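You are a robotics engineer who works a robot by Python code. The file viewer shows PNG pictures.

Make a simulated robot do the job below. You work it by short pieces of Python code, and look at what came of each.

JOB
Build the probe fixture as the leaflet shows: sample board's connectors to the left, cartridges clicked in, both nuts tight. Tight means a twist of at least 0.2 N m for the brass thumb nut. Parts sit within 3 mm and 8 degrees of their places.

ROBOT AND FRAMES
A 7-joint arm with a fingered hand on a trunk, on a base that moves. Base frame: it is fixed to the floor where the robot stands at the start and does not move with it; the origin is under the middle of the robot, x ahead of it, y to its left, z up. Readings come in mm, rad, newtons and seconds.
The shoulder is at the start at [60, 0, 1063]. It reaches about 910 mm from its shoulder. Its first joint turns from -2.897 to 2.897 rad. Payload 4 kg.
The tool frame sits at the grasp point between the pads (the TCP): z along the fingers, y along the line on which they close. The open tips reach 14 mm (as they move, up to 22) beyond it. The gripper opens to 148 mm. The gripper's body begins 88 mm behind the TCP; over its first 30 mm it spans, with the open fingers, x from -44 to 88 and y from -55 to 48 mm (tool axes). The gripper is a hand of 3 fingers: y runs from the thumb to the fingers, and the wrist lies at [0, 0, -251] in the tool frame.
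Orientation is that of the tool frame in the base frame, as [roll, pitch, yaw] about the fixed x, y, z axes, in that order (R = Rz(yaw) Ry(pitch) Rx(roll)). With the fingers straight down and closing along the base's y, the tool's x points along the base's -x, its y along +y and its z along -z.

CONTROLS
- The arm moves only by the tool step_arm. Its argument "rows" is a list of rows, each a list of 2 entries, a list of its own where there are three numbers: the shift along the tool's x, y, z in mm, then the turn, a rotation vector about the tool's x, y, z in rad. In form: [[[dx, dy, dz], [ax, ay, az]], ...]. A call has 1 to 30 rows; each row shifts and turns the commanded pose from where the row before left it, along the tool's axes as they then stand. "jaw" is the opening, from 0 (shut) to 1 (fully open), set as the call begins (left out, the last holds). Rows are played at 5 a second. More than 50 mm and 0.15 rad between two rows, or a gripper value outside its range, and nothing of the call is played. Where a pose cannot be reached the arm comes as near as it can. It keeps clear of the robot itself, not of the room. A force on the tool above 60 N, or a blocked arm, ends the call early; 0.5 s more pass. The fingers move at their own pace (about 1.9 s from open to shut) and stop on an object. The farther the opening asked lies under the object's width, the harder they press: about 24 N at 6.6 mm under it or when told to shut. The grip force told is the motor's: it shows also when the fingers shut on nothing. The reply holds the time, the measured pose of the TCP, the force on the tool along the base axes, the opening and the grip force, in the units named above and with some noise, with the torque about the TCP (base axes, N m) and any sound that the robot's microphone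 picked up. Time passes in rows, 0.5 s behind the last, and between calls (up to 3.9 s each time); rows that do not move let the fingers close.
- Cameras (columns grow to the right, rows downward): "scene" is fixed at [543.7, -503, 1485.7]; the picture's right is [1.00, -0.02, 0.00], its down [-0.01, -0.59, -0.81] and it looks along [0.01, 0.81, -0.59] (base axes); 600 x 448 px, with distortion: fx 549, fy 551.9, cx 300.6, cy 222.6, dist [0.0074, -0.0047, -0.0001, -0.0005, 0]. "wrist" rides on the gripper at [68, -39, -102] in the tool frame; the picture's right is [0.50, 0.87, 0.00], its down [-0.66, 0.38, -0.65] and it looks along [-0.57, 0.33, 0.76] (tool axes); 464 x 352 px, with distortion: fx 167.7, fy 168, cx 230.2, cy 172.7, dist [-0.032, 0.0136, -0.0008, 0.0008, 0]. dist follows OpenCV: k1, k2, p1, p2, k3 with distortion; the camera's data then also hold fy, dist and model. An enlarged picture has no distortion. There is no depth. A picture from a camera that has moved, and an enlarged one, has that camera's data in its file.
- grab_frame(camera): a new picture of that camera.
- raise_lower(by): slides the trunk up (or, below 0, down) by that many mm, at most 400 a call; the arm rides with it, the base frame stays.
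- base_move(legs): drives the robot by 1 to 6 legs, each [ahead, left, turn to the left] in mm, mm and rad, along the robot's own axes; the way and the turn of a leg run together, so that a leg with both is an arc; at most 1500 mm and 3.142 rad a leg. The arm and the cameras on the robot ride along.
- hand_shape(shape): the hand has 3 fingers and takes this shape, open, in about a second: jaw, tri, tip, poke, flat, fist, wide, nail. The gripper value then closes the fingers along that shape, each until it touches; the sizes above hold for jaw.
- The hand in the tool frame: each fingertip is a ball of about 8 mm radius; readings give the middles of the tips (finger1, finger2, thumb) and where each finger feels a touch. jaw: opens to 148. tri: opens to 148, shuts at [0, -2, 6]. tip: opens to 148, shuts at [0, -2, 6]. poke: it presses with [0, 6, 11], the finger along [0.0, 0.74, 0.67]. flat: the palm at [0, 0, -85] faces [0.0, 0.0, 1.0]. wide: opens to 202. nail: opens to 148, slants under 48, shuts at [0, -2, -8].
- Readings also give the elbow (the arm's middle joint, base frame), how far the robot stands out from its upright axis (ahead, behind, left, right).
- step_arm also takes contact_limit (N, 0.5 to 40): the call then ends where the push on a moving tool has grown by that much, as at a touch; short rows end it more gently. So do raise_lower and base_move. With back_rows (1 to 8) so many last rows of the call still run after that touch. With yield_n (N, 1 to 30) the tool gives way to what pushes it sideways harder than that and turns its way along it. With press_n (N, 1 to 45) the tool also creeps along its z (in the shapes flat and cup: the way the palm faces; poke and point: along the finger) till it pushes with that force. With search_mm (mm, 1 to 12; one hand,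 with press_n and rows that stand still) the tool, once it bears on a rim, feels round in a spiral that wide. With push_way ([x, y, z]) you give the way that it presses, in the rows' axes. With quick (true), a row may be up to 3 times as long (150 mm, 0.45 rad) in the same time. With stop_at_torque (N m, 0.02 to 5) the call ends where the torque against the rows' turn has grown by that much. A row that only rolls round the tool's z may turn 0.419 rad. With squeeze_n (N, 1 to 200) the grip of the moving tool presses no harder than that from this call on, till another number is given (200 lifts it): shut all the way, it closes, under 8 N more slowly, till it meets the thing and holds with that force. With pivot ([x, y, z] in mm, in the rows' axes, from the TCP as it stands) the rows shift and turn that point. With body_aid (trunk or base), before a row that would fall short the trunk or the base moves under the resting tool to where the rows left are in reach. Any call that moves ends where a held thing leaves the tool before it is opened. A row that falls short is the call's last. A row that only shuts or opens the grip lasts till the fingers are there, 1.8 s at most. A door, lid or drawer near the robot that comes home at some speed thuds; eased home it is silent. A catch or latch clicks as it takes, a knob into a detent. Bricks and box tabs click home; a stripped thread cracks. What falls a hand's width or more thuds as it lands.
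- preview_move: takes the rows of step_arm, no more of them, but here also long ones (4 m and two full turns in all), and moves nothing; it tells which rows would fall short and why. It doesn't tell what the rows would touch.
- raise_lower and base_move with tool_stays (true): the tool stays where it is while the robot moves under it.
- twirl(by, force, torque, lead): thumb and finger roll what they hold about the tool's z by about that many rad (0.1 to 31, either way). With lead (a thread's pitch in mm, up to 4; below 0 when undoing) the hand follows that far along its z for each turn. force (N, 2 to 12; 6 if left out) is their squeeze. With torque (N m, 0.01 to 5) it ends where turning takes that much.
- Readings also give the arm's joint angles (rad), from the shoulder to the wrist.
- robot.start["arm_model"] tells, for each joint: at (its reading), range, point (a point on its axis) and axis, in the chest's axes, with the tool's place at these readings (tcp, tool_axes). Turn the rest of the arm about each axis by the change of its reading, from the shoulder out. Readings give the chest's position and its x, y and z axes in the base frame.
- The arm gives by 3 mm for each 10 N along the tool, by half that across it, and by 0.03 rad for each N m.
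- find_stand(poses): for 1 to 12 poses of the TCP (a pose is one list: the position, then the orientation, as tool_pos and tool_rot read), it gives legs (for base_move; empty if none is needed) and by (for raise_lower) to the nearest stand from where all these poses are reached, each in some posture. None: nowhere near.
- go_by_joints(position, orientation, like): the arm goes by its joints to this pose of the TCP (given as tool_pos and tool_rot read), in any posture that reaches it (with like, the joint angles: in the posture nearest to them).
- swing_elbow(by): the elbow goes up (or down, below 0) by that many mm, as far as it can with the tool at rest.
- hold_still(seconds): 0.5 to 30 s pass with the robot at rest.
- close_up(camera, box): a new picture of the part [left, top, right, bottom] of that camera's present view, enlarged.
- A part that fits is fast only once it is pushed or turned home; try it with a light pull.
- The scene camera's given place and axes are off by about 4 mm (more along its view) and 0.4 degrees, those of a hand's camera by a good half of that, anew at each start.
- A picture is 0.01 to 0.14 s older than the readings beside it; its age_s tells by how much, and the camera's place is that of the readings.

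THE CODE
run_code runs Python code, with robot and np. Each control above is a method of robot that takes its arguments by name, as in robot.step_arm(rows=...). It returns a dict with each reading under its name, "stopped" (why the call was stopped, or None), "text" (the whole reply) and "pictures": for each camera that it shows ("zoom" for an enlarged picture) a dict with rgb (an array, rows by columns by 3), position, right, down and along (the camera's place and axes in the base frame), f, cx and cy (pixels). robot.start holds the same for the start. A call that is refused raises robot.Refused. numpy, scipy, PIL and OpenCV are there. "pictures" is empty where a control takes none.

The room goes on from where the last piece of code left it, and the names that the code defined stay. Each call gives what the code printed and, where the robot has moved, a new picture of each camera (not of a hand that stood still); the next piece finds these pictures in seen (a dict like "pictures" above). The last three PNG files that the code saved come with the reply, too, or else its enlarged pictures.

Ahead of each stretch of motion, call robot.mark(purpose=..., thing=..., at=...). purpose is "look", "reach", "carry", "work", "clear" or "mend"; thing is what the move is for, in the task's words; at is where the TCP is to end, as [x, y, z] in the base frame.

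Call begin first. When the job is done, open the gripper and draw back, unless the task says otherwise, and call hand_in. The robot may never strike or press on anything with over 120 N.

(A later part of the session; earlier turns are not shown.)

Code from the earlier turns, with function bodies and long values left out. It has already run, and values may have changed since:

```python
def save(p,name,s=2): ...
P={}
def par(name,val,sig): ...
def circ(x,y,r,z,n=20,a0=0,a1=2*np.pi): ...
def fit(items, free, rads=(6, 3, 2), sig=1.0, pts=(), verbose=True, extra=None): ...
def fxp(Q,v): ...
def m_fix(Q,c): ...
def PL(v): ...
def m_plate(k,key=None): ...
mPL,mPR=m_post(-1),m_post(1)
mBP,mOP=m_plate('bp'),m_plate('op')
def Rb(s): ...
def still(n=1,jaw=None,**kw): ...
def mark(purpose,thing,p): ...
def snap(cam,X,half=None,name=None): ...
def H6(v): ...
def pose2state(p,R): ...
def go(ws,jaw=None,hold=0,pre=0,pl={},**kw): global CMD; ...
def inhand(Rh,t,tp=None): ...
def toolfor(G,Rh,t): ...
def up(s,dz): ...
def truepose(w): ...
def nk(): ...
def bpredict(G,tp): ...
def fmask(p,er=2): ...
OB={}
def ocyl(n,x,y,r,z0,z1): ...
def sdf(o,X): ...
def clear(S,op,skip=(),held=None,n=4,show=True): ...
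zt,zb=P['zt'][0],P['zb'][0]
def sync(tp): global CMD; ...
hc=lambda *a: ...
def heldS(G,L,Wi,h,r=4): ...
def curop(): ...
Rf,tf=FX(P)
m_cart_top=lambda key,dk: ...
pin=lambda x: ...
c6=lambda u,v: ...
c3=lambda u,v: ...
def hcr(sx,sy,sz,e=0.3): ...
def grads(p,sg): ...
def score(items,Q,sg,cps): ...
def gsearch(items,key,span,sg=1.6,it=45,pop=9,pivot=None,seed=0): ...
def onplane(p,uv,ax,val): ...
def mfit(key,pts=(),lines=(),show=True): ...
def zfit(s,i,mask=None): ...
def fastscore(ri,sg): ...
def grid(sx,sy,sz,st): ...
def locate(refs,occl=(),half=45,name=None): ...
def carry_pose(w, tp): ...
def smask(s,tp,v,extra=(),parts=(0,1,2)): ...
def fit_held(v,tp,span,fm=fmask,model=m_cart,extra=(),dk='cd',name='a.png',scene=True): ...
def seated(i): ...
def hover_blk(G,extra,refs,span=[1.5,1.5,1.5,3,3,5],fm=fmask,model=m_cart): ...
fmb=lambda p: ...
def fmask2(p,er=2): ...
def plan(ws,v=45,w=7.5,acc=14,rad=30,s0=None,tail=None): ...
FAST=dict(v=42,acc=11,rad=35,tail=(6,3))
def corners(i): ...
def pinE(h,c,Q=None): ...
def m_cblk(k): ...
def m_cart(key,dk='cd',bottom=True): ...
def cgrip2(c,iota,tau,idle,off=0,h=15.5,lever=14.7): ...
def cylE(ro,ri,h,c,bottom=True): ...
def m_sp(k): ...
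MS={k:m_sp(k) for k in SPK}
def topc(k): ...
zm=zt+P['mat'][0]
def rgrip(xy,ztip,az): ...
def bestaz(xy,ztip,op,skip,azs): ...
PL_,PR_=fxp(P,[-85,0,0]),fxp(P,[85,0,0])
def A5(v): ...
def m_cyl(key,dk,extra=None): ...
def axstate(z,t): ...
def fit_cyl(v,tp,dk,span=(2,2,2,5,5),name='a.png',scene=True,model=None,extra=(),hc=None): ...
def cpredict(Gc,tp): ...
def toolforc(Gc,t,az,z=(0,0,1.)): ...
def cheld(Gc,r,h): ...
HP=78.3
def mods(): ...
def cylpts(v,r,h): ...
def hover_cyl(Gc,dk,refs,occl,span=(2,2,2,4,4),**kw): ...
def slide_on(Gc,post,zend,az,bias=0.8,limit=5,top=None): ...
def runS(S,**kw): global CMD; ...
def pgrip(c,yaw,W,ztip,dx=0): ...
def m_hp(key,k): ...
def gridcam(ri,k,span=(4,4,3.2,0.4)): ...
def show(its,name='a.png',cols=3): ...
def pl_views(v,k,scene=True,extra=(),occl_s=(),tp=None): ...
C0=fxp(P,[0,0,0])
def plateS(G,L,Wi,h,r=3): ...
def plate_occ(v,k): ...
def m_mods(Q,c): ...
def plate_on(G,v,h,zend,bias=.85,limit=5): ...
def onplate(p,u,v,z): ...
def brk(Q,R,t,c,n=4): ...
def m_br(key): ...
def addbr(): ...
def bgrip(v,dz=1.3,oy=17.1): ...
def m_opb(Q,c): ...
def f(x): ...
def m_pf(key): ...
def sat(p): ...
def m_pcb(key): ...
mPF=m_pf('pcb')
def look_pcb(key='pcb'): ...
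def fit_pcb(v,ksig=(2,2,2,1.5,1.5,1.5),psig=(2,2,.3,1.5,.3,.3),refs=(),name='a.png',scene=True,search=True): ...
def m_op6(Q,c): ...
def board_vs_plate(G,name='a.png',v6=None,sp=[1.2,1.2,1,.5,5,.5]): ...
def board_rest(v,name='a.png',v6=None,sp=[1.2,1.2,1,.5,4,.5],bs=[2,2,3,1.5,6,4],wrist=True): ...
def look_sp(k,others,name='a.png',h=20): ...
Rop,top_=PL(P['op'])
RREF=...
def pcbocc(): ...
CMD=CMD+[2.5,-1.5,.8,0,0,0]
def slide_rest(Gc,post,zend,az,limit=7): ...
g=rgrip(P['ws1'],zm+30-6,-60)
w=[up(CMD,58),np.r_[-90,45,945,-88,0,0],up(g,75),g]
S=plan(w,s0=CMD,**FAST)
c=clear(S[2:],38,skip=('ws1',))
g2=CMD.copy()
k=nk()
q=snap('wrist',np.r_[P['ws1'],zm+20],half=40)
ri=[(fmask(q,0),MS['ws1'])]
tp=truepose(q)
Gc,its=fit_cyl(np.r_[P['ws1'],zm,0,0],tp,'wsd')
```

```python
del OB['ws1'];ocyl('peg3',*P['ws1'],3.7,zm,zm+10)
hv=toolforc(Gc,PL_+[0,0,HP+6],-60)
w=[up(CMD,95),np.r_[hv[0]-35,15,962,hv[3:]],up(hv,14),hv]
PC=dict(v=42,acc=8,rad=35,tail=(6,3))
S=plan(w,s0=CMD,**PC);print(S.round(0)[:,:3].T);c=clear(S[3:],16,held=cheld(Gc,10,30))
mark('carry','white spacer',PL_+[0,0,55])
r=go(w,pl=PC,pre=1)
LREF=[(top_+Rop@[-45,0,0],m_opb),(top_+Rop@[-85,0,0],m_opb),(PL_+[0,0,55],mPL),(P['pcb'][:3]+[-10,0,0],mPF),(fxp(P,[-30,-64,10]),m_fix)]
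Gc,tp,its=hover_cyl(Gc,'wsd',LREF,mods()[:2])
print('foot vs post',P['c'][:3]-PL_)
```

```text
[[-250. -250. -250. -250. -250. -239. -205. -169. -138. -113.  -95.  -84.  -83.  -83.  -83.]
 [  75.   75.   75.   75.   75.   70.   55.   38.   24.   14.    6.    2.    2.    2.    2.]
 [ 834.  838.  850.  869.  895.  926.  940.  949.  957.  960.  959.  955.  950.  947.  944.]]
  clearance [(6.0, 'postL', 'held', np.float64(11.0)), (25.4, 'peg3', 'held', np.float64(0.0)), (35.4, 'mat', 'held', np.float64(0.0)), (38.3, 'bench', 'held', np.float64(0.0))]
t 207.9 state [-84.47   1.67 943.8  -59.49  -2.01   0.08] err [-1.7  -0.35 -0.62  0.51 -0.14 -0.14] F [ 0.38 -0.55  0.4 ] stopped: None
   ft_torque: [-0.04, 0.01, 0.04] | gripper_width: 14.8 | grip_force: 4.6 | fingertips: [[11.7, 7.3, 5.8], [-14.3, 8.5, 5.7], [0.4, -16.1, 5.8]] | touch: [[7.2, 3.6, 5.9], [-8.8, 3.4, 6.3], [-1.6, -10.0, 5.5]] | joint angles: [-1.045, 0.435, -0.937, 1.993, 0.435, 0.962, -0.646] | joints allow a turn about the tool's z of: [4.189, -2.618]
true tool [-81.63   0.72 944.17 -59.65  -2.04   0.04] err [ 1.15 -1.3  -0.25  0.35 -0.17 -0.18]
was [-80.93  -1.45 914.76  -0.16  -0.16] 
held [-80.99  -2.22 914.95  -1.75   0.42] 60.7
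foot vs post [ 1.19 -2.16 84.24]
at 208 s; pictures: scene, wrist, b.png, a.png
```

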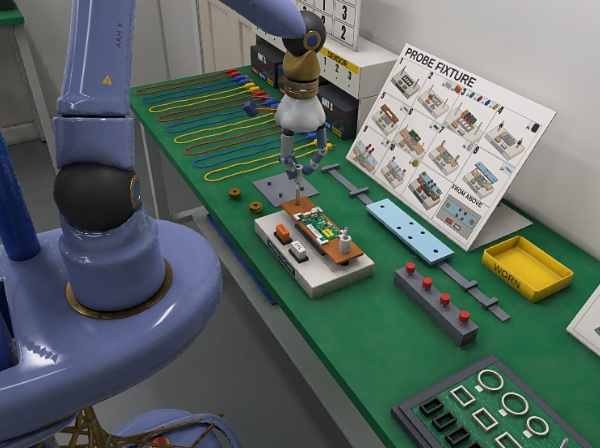

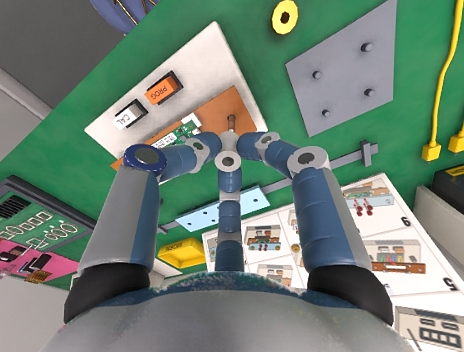

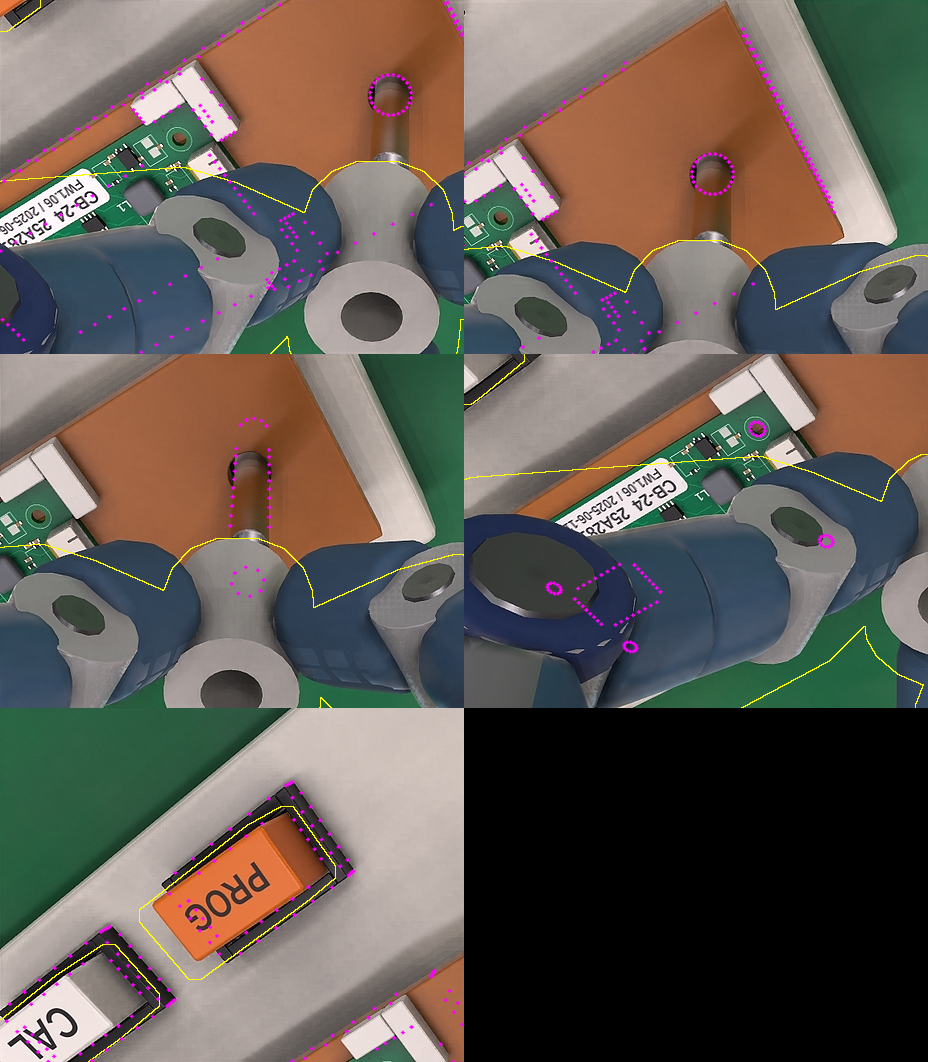

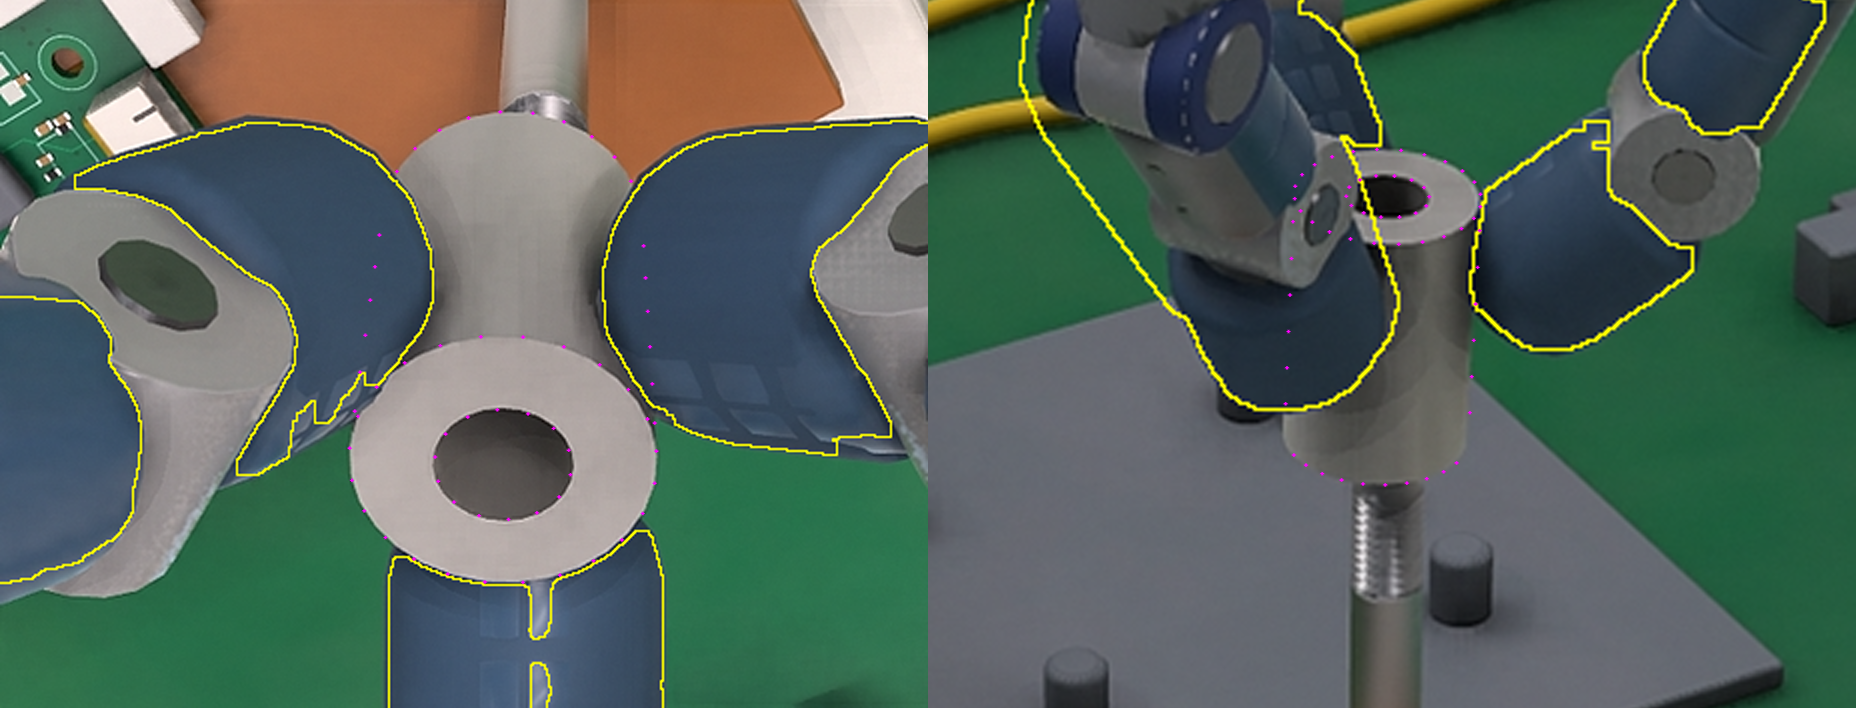

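```python
r=slide_on(Gc,PL_,856.35+0.3,-60,bias=0.85,limit=6.5)
s=snap('scene',PL_+[0,0,45],half=45,name='a.png')
```

```text
step [-1.22  0.94 -4.37 -0.35  1.75 -0.42]
t 211.4 state [-86.85   2.75 885.5  -60.3   -0.32  -0.32] err [-3.92  0.92 -0.45 -0.3  -0.02  0.07] F [-0.1 -0.4  0.5] stopped: None
   ft_torque: [-0.01, 0.05, -0.01] | gripper_width: 14.9 | grip_force: 5.2 | fingertips: [[11.7, 7.3, 5.8], [-14.3, 8.5, 5.7], [0.4, -16.1, 5.8]] | touch: [[7.2, 4.1, 5.4], [-9.3, 4.1, 5.6], [-0.6, -10.0, 5.9]] | joint angles: [-0.963, 0.531, -0.826, 2.063, 0.546, 0.787, -0.716] | joints allow a turn about the tool's z of: [4.189, -3.665]
at 211 s; pictures: scene, wrist, a.png
```

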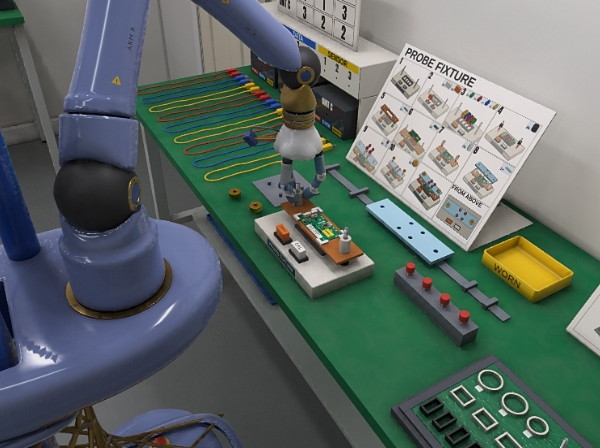

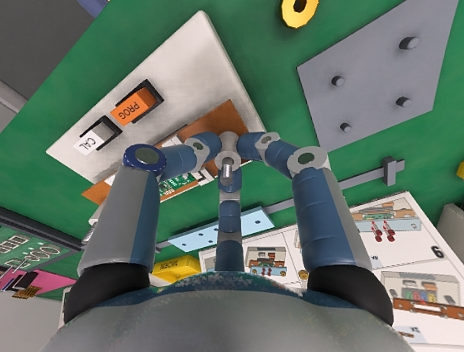

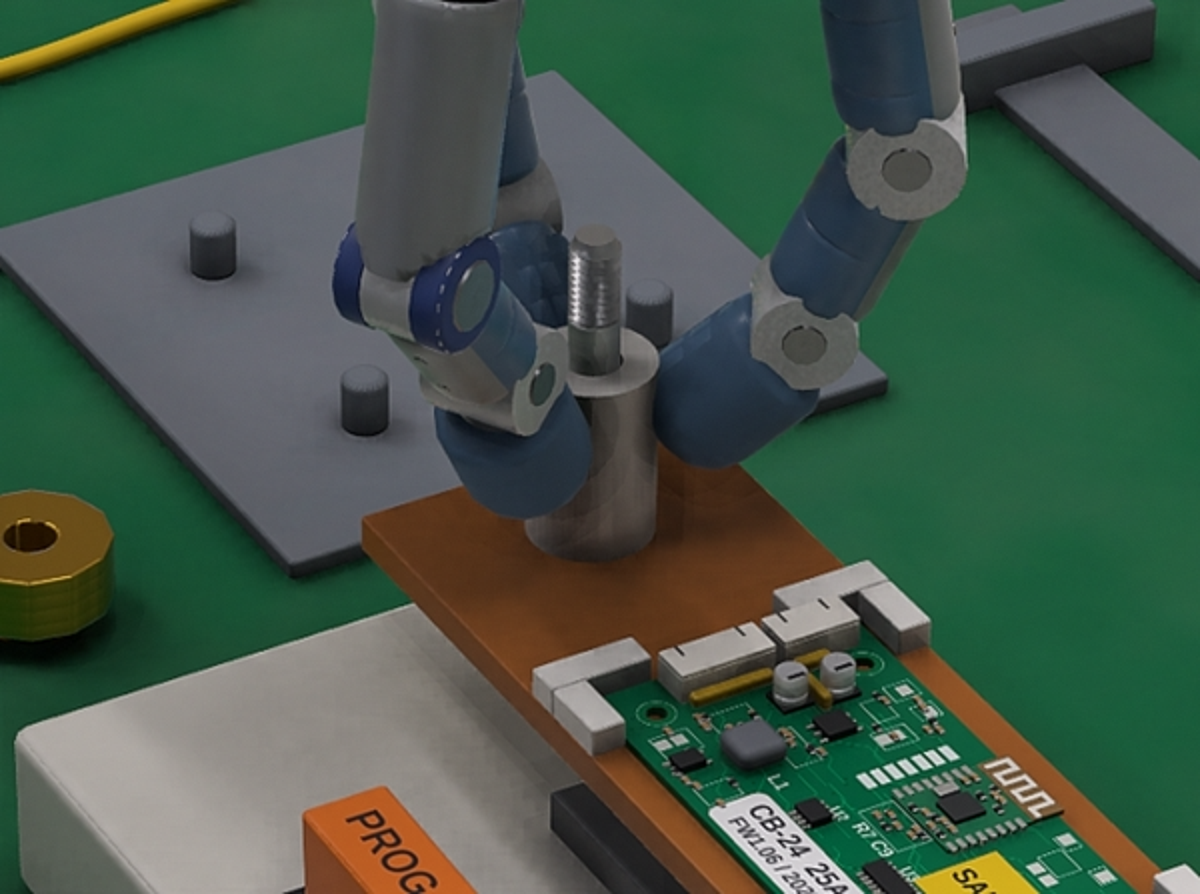

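```python
z1=robot.close_up(camera='scene',box=[425,155,525,240])['pictures']['zoom'];save(z1,'a.png',2)
z2=robot.close_up(camera='scene',box=[365,140,465,220])['pictures']['zoom'];save(z2,'b.png',2)
```

```text
at 211 s; pictures: a.png, b.png
```

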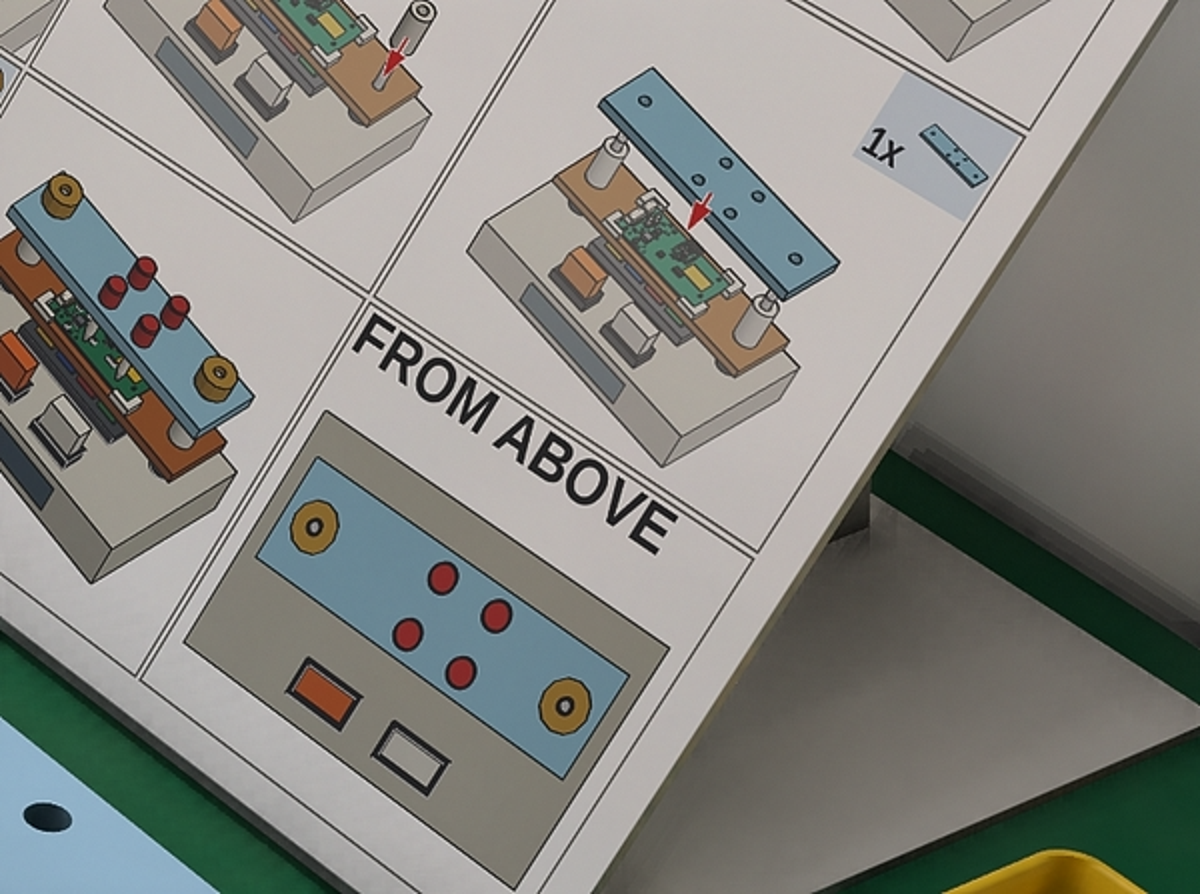

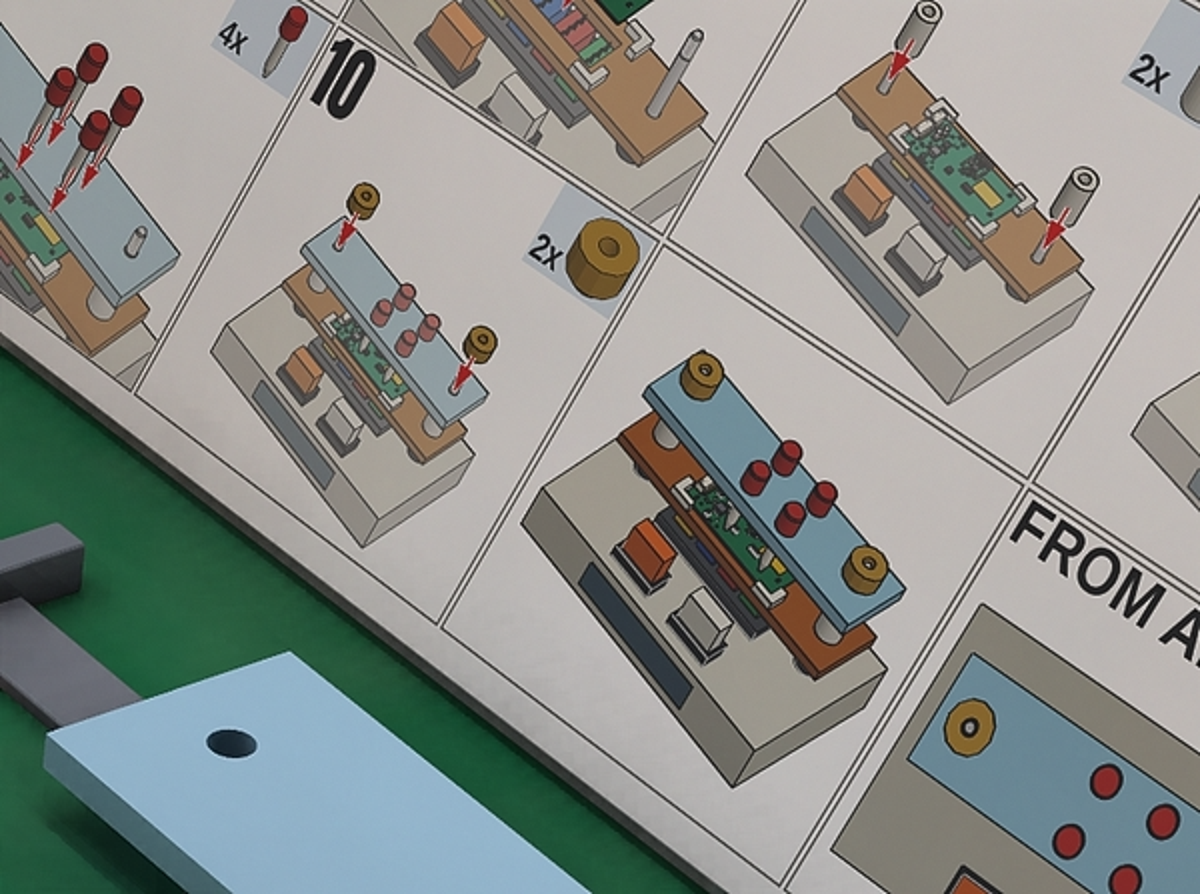

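```python
ocyl('wL',*PL_[:2],10,856.35,886.35)
gP=pgrip(P['bp'],P['bp'][2],58,P['bp'][3]-4.0);print(gP);c=clear(gP,108,skip=('bp',))
w=[up(CMD,58),np.r_[0,120,935,-82,0,0],up(gP,70),up(gP,10)]
S=plan(w,s0=CMD,**FAST);print(S.round(0)[:,:4].T)
cs=[clear(S[2:6],op,show=False)[0] for op in (38,70,108)];print(cs);c=clear(S[5:],108)
if min(x[0] for x in cs)>6 and c[0][0]>4:
    mark('clear','white spacer',up(CMD,58)[:3]);still(1,jaw=36)
    mark('reach','blue top plate',gP[:3]);r=go(w,jaw=108,pl=FAST)
    Rb_,tb=PL(P['bp'])
    mBP2=m_plate('bp')
    ri=locate([(tb+Rb_@[-72,0,0],mBP),(tb+Rb_@[10,0,0],mBP),(tb+Rb_@[70,0,0],mBP)],half=55,name='a.png')
    tp=truepose(ri[0][0]);print(pose2state(*tp),pose2state(*tp)-CMD)
    s=snap('scene',np.r_[3,0,zb+40],half=65,name='b.png')
```

```text
[ 50.65 193.6  822.25 -89.35   0.     0.  ]
  clearance [(7.5, 'bench', 'f0.2', np.float64(0.0)), (9.1, 'leaf0', 'f1.2', np.float64(0.0)), (16.9, 'leaf1', 'f1.2', np.float64(0.0)), (26.4, 'leaf2', 'f1.1', np.float64(0.0))]
[[-83. -83. -83. -80. -60. -37. -14.   9.  30.  47.  51.  51.  51.  51.  51.]
 [  2.   2.   2.   6.  34.  67. 101. 133. 164. 188. 194. 194. 194. 194. 194.]
 [886. 892. 908. 933. 942. 939. 936. 926. 910. 887. 861. 844. 838. 835. 832.]
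 [-60. -60. -60. -61. -66. -72. -78. -83. -86. -89. -89. -89. -89. -89. -89.]]
[(12.5, 'postL', 'f2.2', np.float64(0.4)), (26.8, 'wL', 'f2.2', np.float64(0.0)), (39.0, 'brE-1-1', 'f2.2', np.float64(0.0))]
  clearance [(7.5, 'bp', 'f1.2', np.float64(9.0)), (11.3, 'leaf0', 'f1.2', np.float64(9.0)), (16.9, 'leaf1', 'f1.2', np.float64(6.0)), (17.5, 'bench', 'f0.2', np.float64(9.0))]
t 212.8 state [-86.84   2.97 885.5  -60.13  -0.45  -0.32] err [-3.91  1.15 -0.45 -0.13 -0.15  0.06] F [-0.37 -0.25  0.6 ] stopped: None
   mean force: [-0.2, -0.24, 0.35] | ft_torque: [-0.01, -0.01, 0.0] | gripper_width: 35.0 | grip_force: 0.0 | fingertips: [[22.0, 13.0, 6.5], [-22.6, 12.7, 5.5], [0.3, -25.3, 5.7]] | joint angles: [-0.963, 0.531, -0.826, 2.063, 0.546, 0.787, -0.717] | joints allow a turn about the tool's z of: [4.189, -3.665]
t 216.1 state [ 47.6  195.23 831.6  -89.58  -0.09   0.11] err [-3.05  1.63 -0.65 -0.23 -0.09  0.11] F [-0.57  0.2  -0.4 ] stopped: None
   ft_torque: [0.0, -0.04, 0.02] | gripper_width: 104.4 | grip_force: 0.2 | fingertips: [[54.2, 30.8, 6.1], [-54.4, 30.4, 6.5], [0.4, -61.4, 5.0]] | joint angles: [-0.393, 1.066, -0.801, 1.29, 0.784, 1.105, -0.497] | joints allow a turn about the tool's z of: [3.665, -3.491]
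[ 50.79 193.58 832.81 -89.48  -0.02   0.11] [ 0.14 -0.01  0.57 -0.13 -0.02  0.11]
at 216 s; pictures: scene, wrist, a.png, b.png
```

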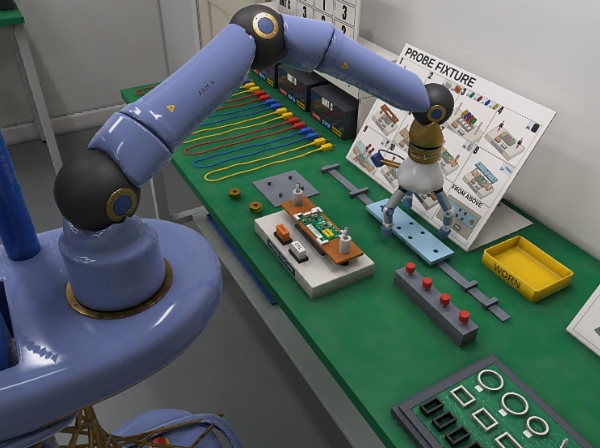

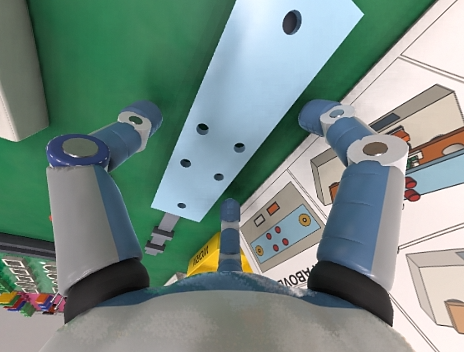

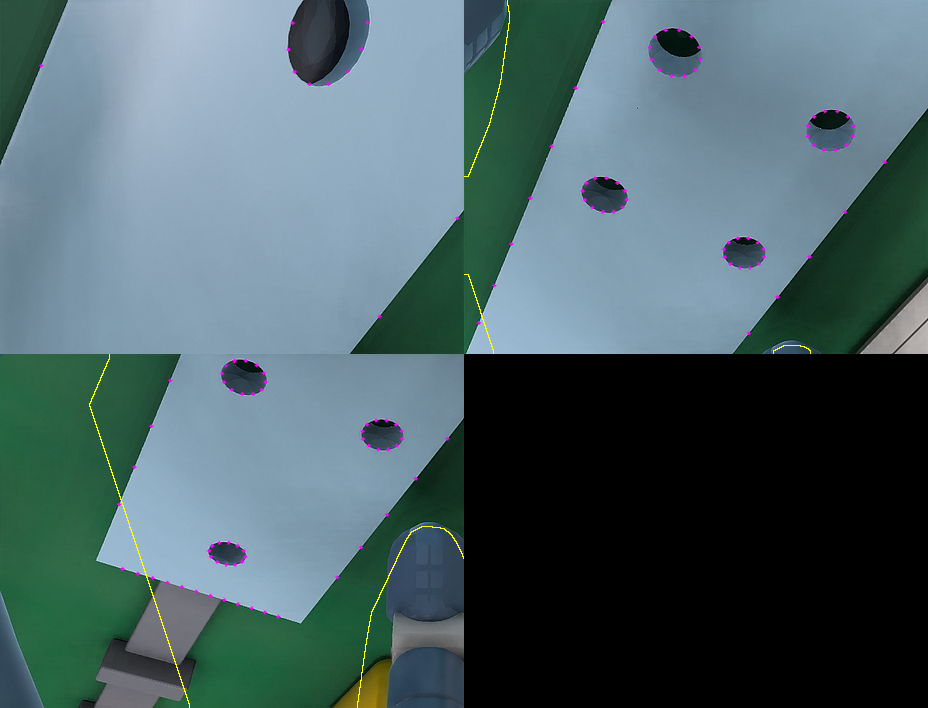

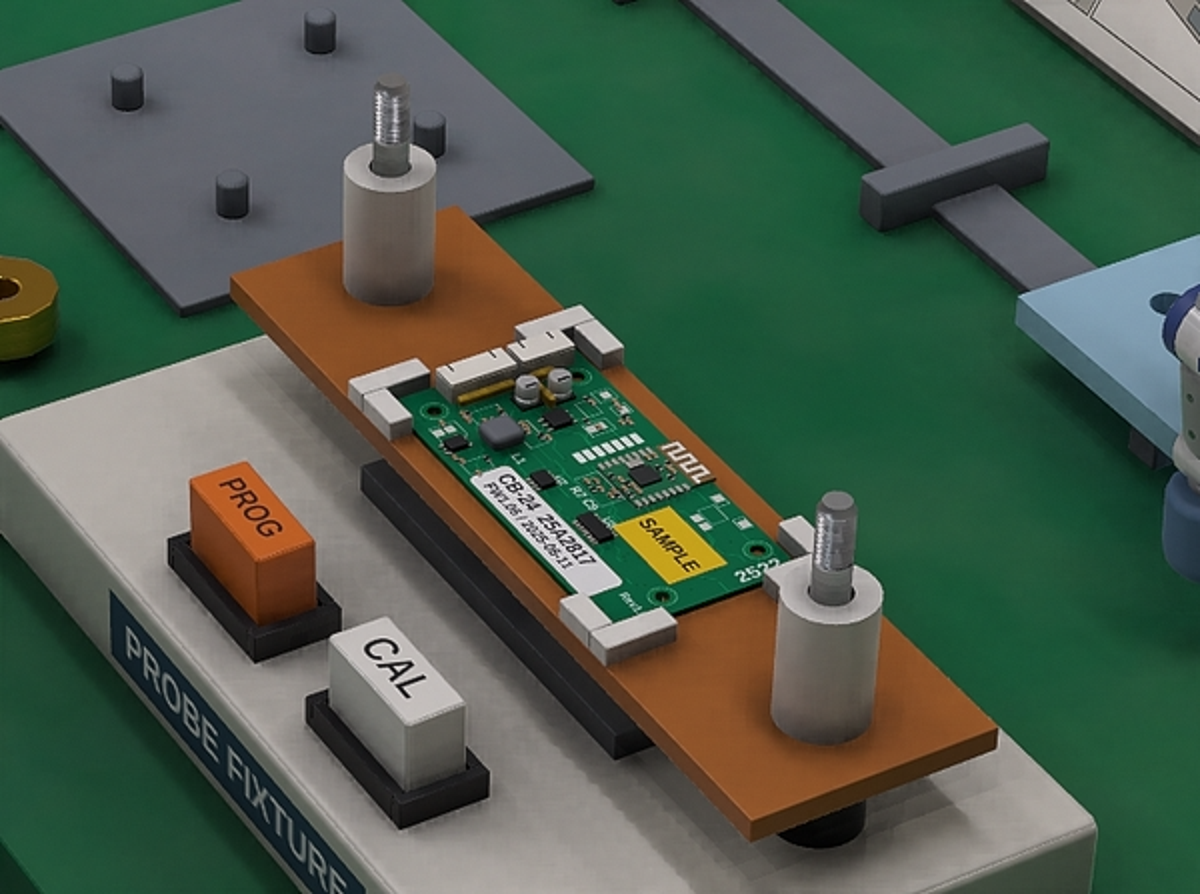

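```python
sync(tp);g=gP.copy();g[:2]=CMD[:2];g[2]+=0.2
r=go([g],jaw=96,pl=dict(v=6,w=2,acc=4),contact_limit=6)
if not r['stopped']:
    r=still(6,jaw=0,squeeze_n=7)
    v=np.r_[P['bp'][[0,1,3,2]],0,0];par('h',v,[2,2,.5,1.5,.5,.5]);k=nk();par(k,np.zeros(6),[2,2,2,1.5,1.5,1.5])
    its=pl_views(v,'bp');gsearch(its[3:],'h',[2,3,.1,1,.1,.1],it=20,pop=6);gridcam(its[:3],k,(5,5,3.2,.4))
    fit(its,['h',k],rads=(6,4,2.5));show(its)
    tp=truepose(its[0][0]);print(pose2state(*tp),pose2state(*tp)-CMD);G=inhand(*H6(P['h']),tp);print(G[1])
```

```text
t 217.2 state [ 48.67 193.84 821.5  -89.58  -0.09   0.23] err [-2.12  0.26 -0.95 -0.23 -0.09  0.23] F [0.1 0.4 0. ] stopped: None
   ft_torque: [-0.01, 0.01, 0.0] | gripper_width: 96.0 | grip_force: 0.1 | fingertips: [[47.6, 28.0, 6.1], [-49.1, 28.3, 6.7], [-0.3, -56.4, 6.1]] | joint angles: [-0.386, 1.082, -0.787, 1.293, 0.791, 1.084, -0.504] | joints allow a turn about the tool's z of: [3.665, -3.491]
t 219.5 state [ 48.67 193.84 821.3  -89.58  -0.09   0.11] err [-2.12  0.26 -1.15 -0.23 -0.09  0.11] F [-0.57  0.2  -0.6 ] stopped: None
   mean force: [0.1, -0.03, -0.02] | ft_torque: [0.0, 0.0, 0.02] | gripper_width: 72.0 | grip_force: 7.0 | fingertips: [[33.0, 20.6, 5.1], [-31.8, 21.0, 4.9], [0.1, -48.6, 6.5]] | touch: [[33.6, 15.8, 5.0], [-31.6, 15.3, 5.1], [0.7, -43.1, 6.4]] | joint angles: [-0.386, 1.082, -0.787, 1.293, 0.791, 1.082, -0.504] | joints allow a turn about the tool's z of: [3.665, -3.491]
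n 512 median px 0.09
  h [ 49.71 178.12 820.39   0.42   0.39   0.01] +- [0.35 0.34 0.36 0.04 0.08 0.04]
  n219.5 [ 1.38 -2.16 -0.4  -0.27 -0.04  0.72] +- [0.19 0.43 0.35 0.95 1.22 0.82]
[ 52.03 193.35 821.23 -89.52  -0.     0.14] [ 1.24 -0.23 -1.22 -0.17 -0.    0.14]
[  2.44 -15.2    0.85]
at 220 s; pictures: scene, wrist, a.png
```

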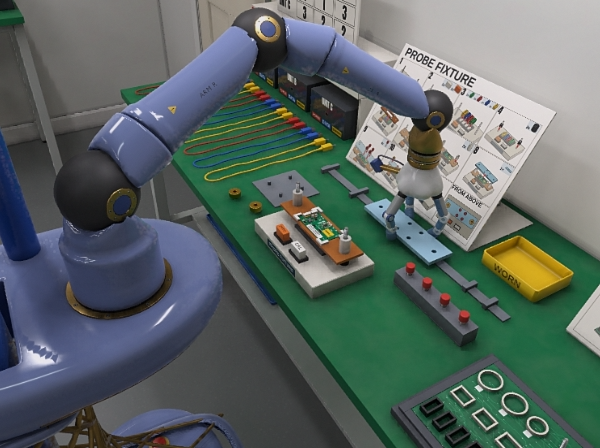

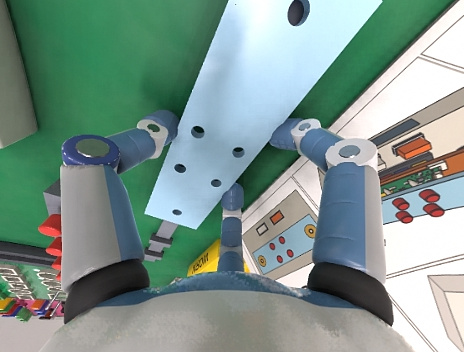

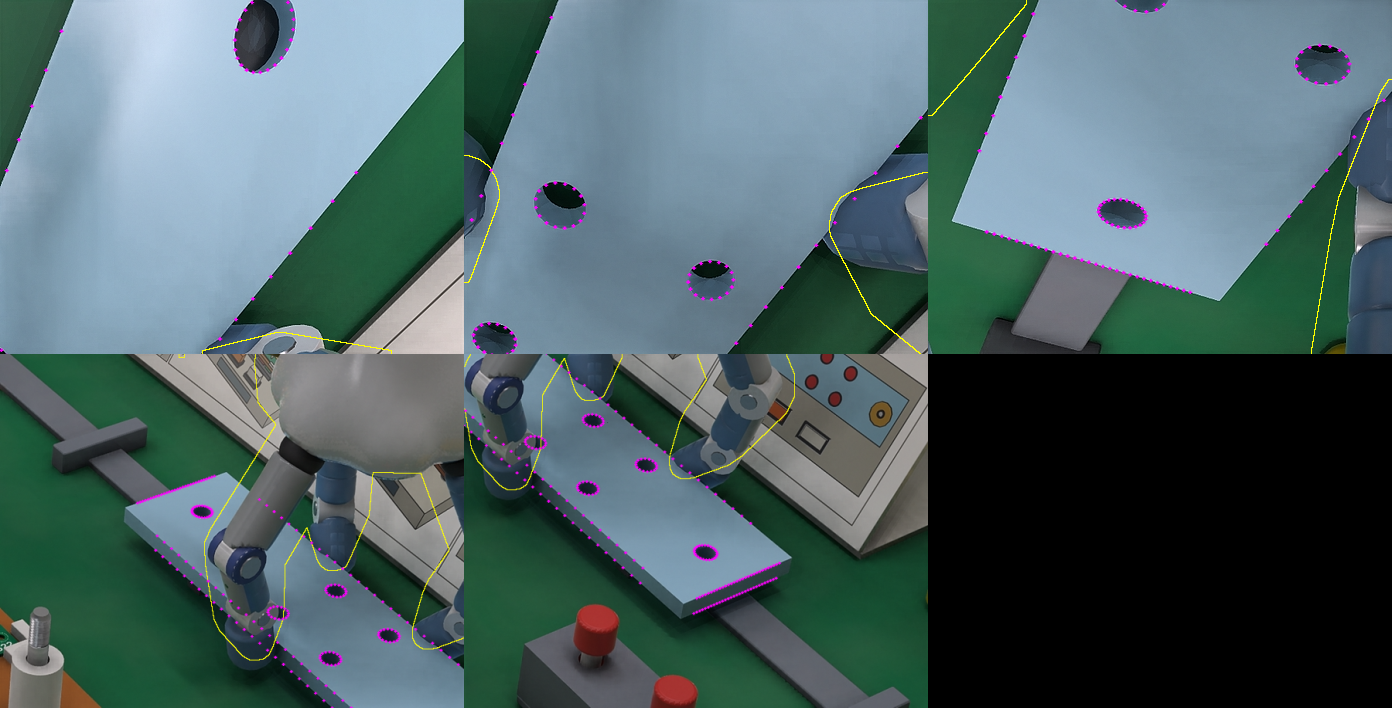

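```python
sync(tp);del OB['bp']
hv=toolfor(G,Rf,np.r_[C0[:2],zb+HP+6+8]);print(hv)
w=[up(CMD,60),np.r_[35,120,938,hv[3:]],up(hv,18),hv]
PB=dict(v=38,acc=10,rad=35,tail=(6,3))
S=plan(w,s0=CMD,**PB);print(S.round(0)[:,:3].T);c=clear(S[3:],80,held=plateS(G,210,58,8,4))
fin=toolfor(G,Rf,np.r_[C0[:2],894.4])
if c[0][0]>5:
    mark('carry','blue top plate',fin[:3]);r=go(w,pl=PB)
    v=bpredict(G,(CMD[:3],Rb(CMD)));occ=plate_occ(v,'bp')
    q=snap('wrist',PL_+[0,0,HP+5],half=39);q2=snap('scene',np.r_[3,0,zb+60],half=70,name='b.png')
    save(q,'a.png',2)
```

```text
[  5.08  16.11 923.74 -89.32  -0.39   0.13]
[[ 52.  52.  52.  52.  48.  42.  34.  25.  16.   9.   5.   5.   5.   5.]
 [193. 193. 193. 192. 177. 150. 119.  85.  53.  30.  17.  16.  16.  16.]
 [821. 826. 840. 864. 892. 915. 933. 939. 940. 940. 935. 929. 926. 924.]]
  clearance [(6.0, 'postL', 'held', np.float64(10.0)), (6.0, 'postR', 'held', np.float64(10.0)), (27.6, 'leaf1', 'f1.2', np.float64(0.0)), (28.7, 'wL', 'held', np.float64(10.0))]
t 222.6 state [  1.17  18.17 924.   -89.01  -0.49   0.11] err [-3.91  2.06  0.26  0.31 -0.1  -0.02] F [-0.69 -0.42 -1.  ] stopped: None
   ft_torque: [0.02, 0.02, -0.03] | gripper_width: 70.6 | grip_force: 7.6 | fingertips: [[31.8, 19.8, 5.4], [-29.8, 21.8, 5.1], [0.1, -48.6, 6.5]] | touch: [[32.2, 14.7, 5.4], [-30.6, 15.2, 5.3], [0.1, -42.8, 6.1]] | joint angles: [-0.888, 0.517, -1.026, 2.026, 0.56, 0.918, -0.456] | joints allow a turn about the tool's z of: [4.014, -2.967]
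at 223 s; pictures: scene, wrist, b.png, a.png
```

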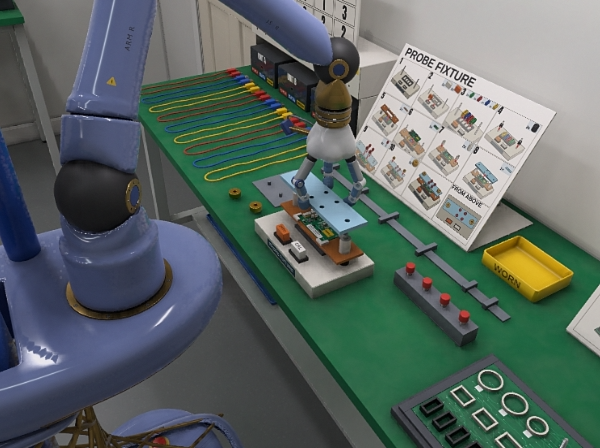

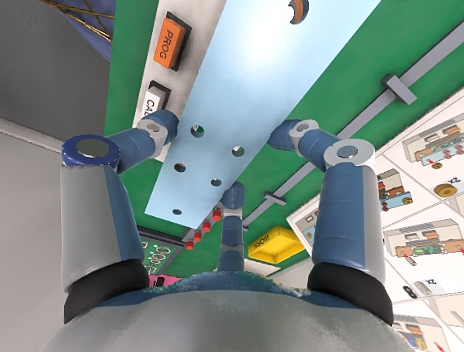

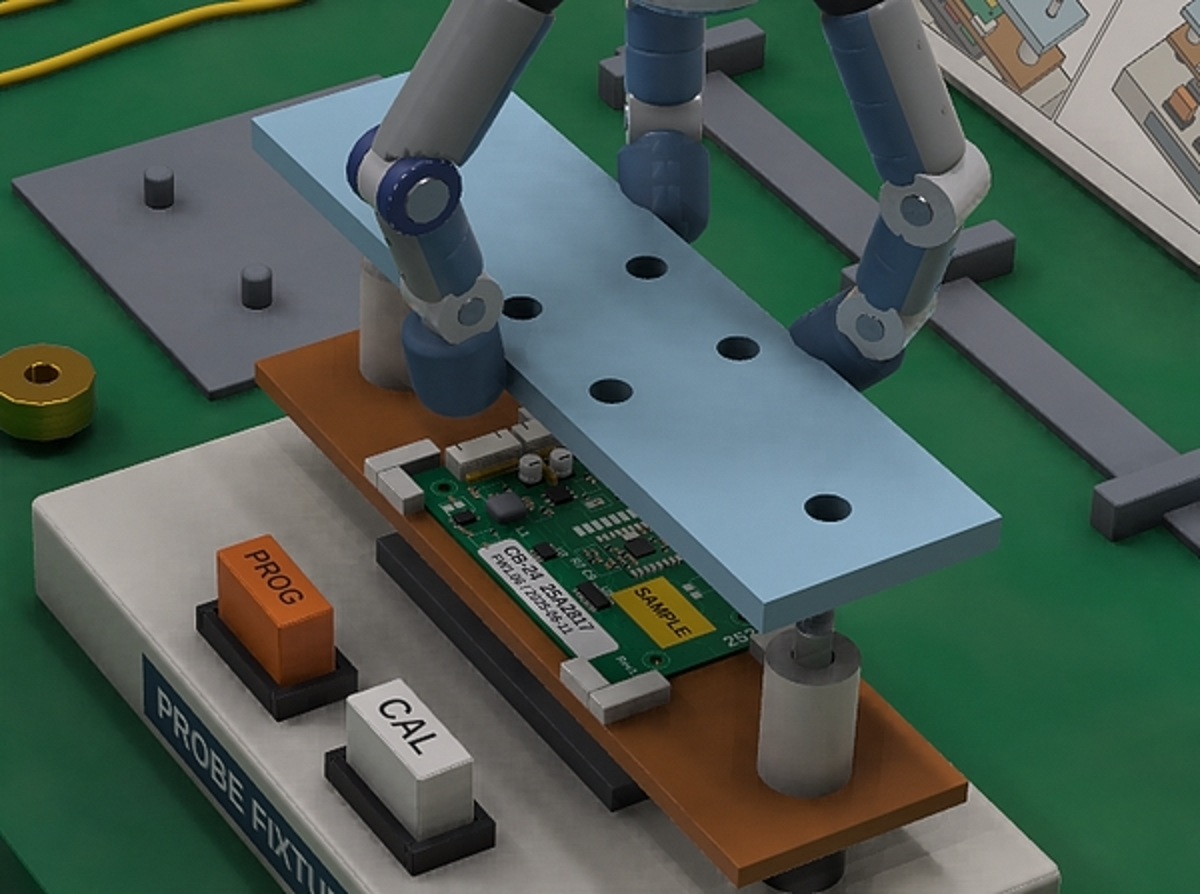

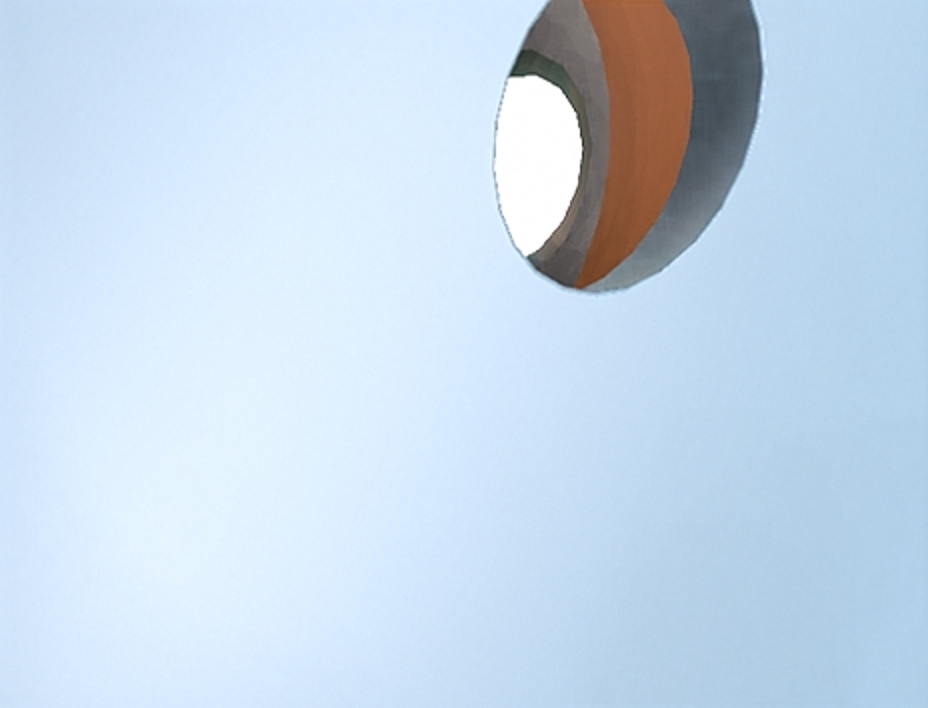

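```python
def m_ptop(Q,c):
    E=np.vstack([circ(*PL_[:2],3.0,zb+HP,16)]);return E,np.ones(len(E),bool)
v=bpredict(G,(CMD[:3],Rb(CMD)));occ=plate_occ(v,'bp')
ri=locate([(fxp(P,[-30,-64,15]),m_fix),(fxp(P,[20,-64,15]),m_fix)],occ+mods()[:2],half=45)
tp=truepose(ri[0][0]);print(pose2state(*tp),pose2state(*tp)-CMD)
k=nk();v=bpredict(G,tp);par('h',v,[1.5,1.5,1.5,1,1,1]);its=pl_views(v,'bp',tp=tp)
gsearch(its,'h',[2,2,1.5,1,1,1],it=30,pop=7)
fit(its+ri,['h',k],rads=(4,3,2.5));show(its+ri+[(q,m_ptop)],'a.png',4)
tp=truepose(its[0][0]);print(pose2state(*tp));R,t=H6(P['h']);print(inhand(R,t,tp)[1])
print('holeL-post',(t+R@[-84.94,0,-8])-PL_,'holeR',(t+R@[84.94,0,-8])-PR_)
```

```text
[  4.82  17.31 923.76 -89.14  -0.4   -0.05] [-0.26  1.2   0.02  0.18 -0.01 -0.18]
n 557 median px 0.13
  h [  2.01   1.84 923.38   1.07   0.2   -0.22] +- [0.06 0.05 0.06 0.04 0.07 0.02]
  n222.6 [ 0.09 -2.81  1.04 -0.79  0.16  1.08] +- [0.1  0.14 0.11 0.75 0.57 0.67]
[  4.52  17.48 924.4  -89.09  -0.42  -0.05]
[  2.76 -15.59   1.13]
holeL-post [-0.71  0.35 84.35] holeR [-0.85  1.64 85.01]
at 223 s; pictures: a.png
```

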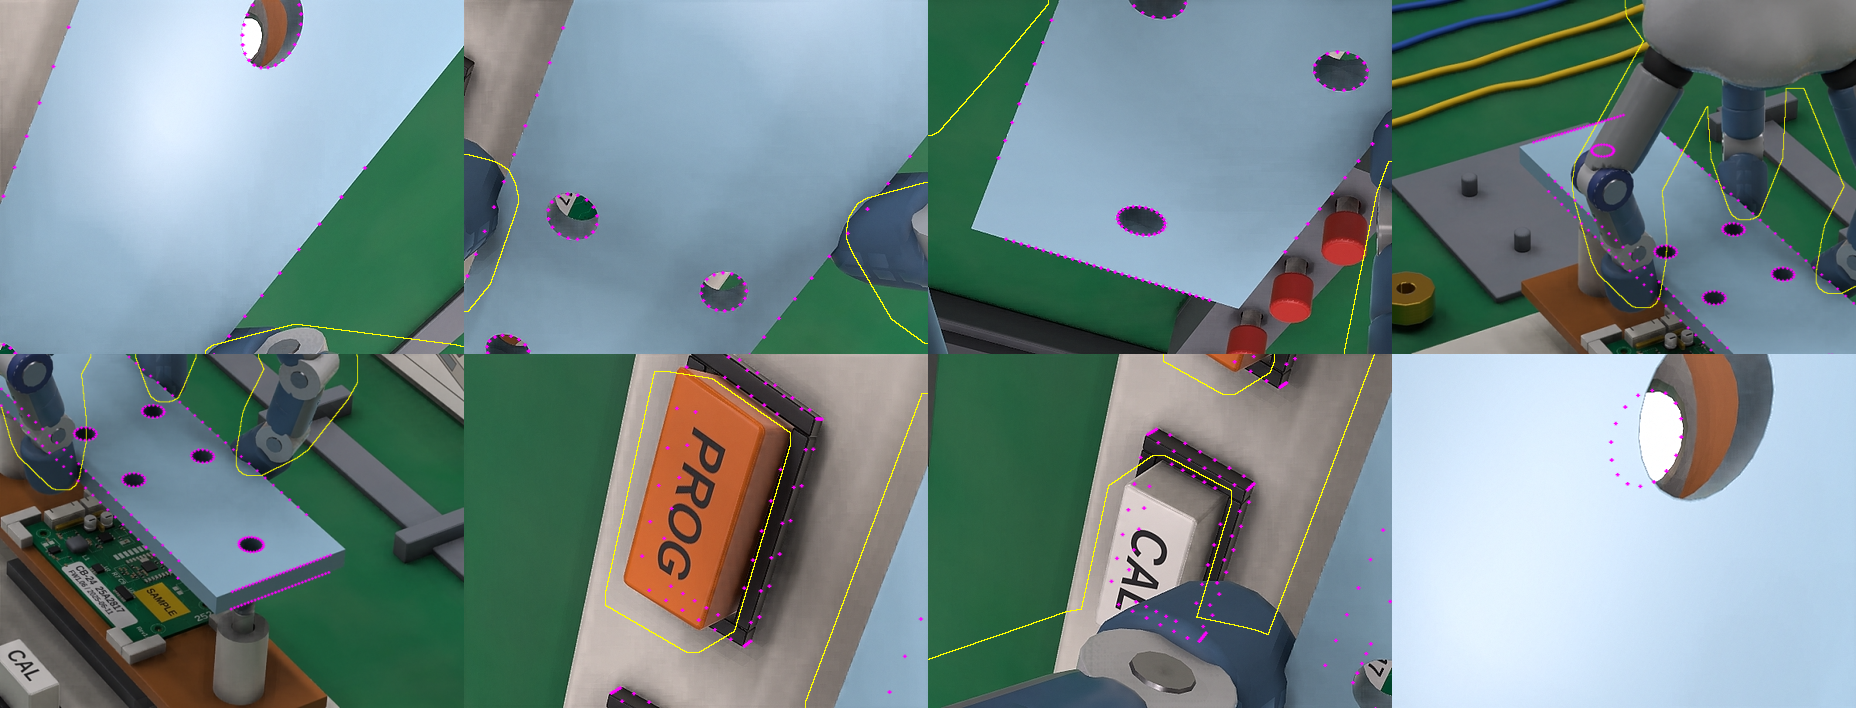

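```python
sync(tp);G=inhand(*H6(P['h']),tp)
r=plate_on(G,P['h'],8,894.35+0.2,limit=5.5)
s=snap('scene',np.r_[3,0,zb+55],half=70,name='a.png')
```

```text
step [ 0.81 -0.84 -4.94 -0.44 -0.2   0.23]
CMD reset
t 224.9 state [  2.87  16.9  902.6  -89.47  -0.72   0.28] err [0. 0. 0. 0. 0. 0.] F [ 0.34  0.61 -1.  ] stopped: stopped in row 9: the force on the tool changed by as much as was asked; the commanded pose now lies on the row's line, as far along as the tool got
   ft_torque: [-0.04, 0.0, 0.06] | gripper_width: 70.2 | grip_force: 7.3 | fingertips: [[29.4, 20.9, 5.8], [-30.2, 19.3, 4.7], [0.1, -48.6, 6.5]] | touch: [[30.2, 15.0, 4.7], [-29.7, 14.8, 5.9], [-0.2, -44.0, 5.8]] | joint angles: [-0.841, 0.55, -0.976, 2.046, 0.602, 0.876, -0.487] | joints allow a turn about the tool's z of: [4.014, -4.014] | stopped in row 9: the force on the tool changed by as much as was asked; the commanded pose now lies on the row's line, as far along as the tool got
at 225 s; pictures: scene, wrist, a.png
```

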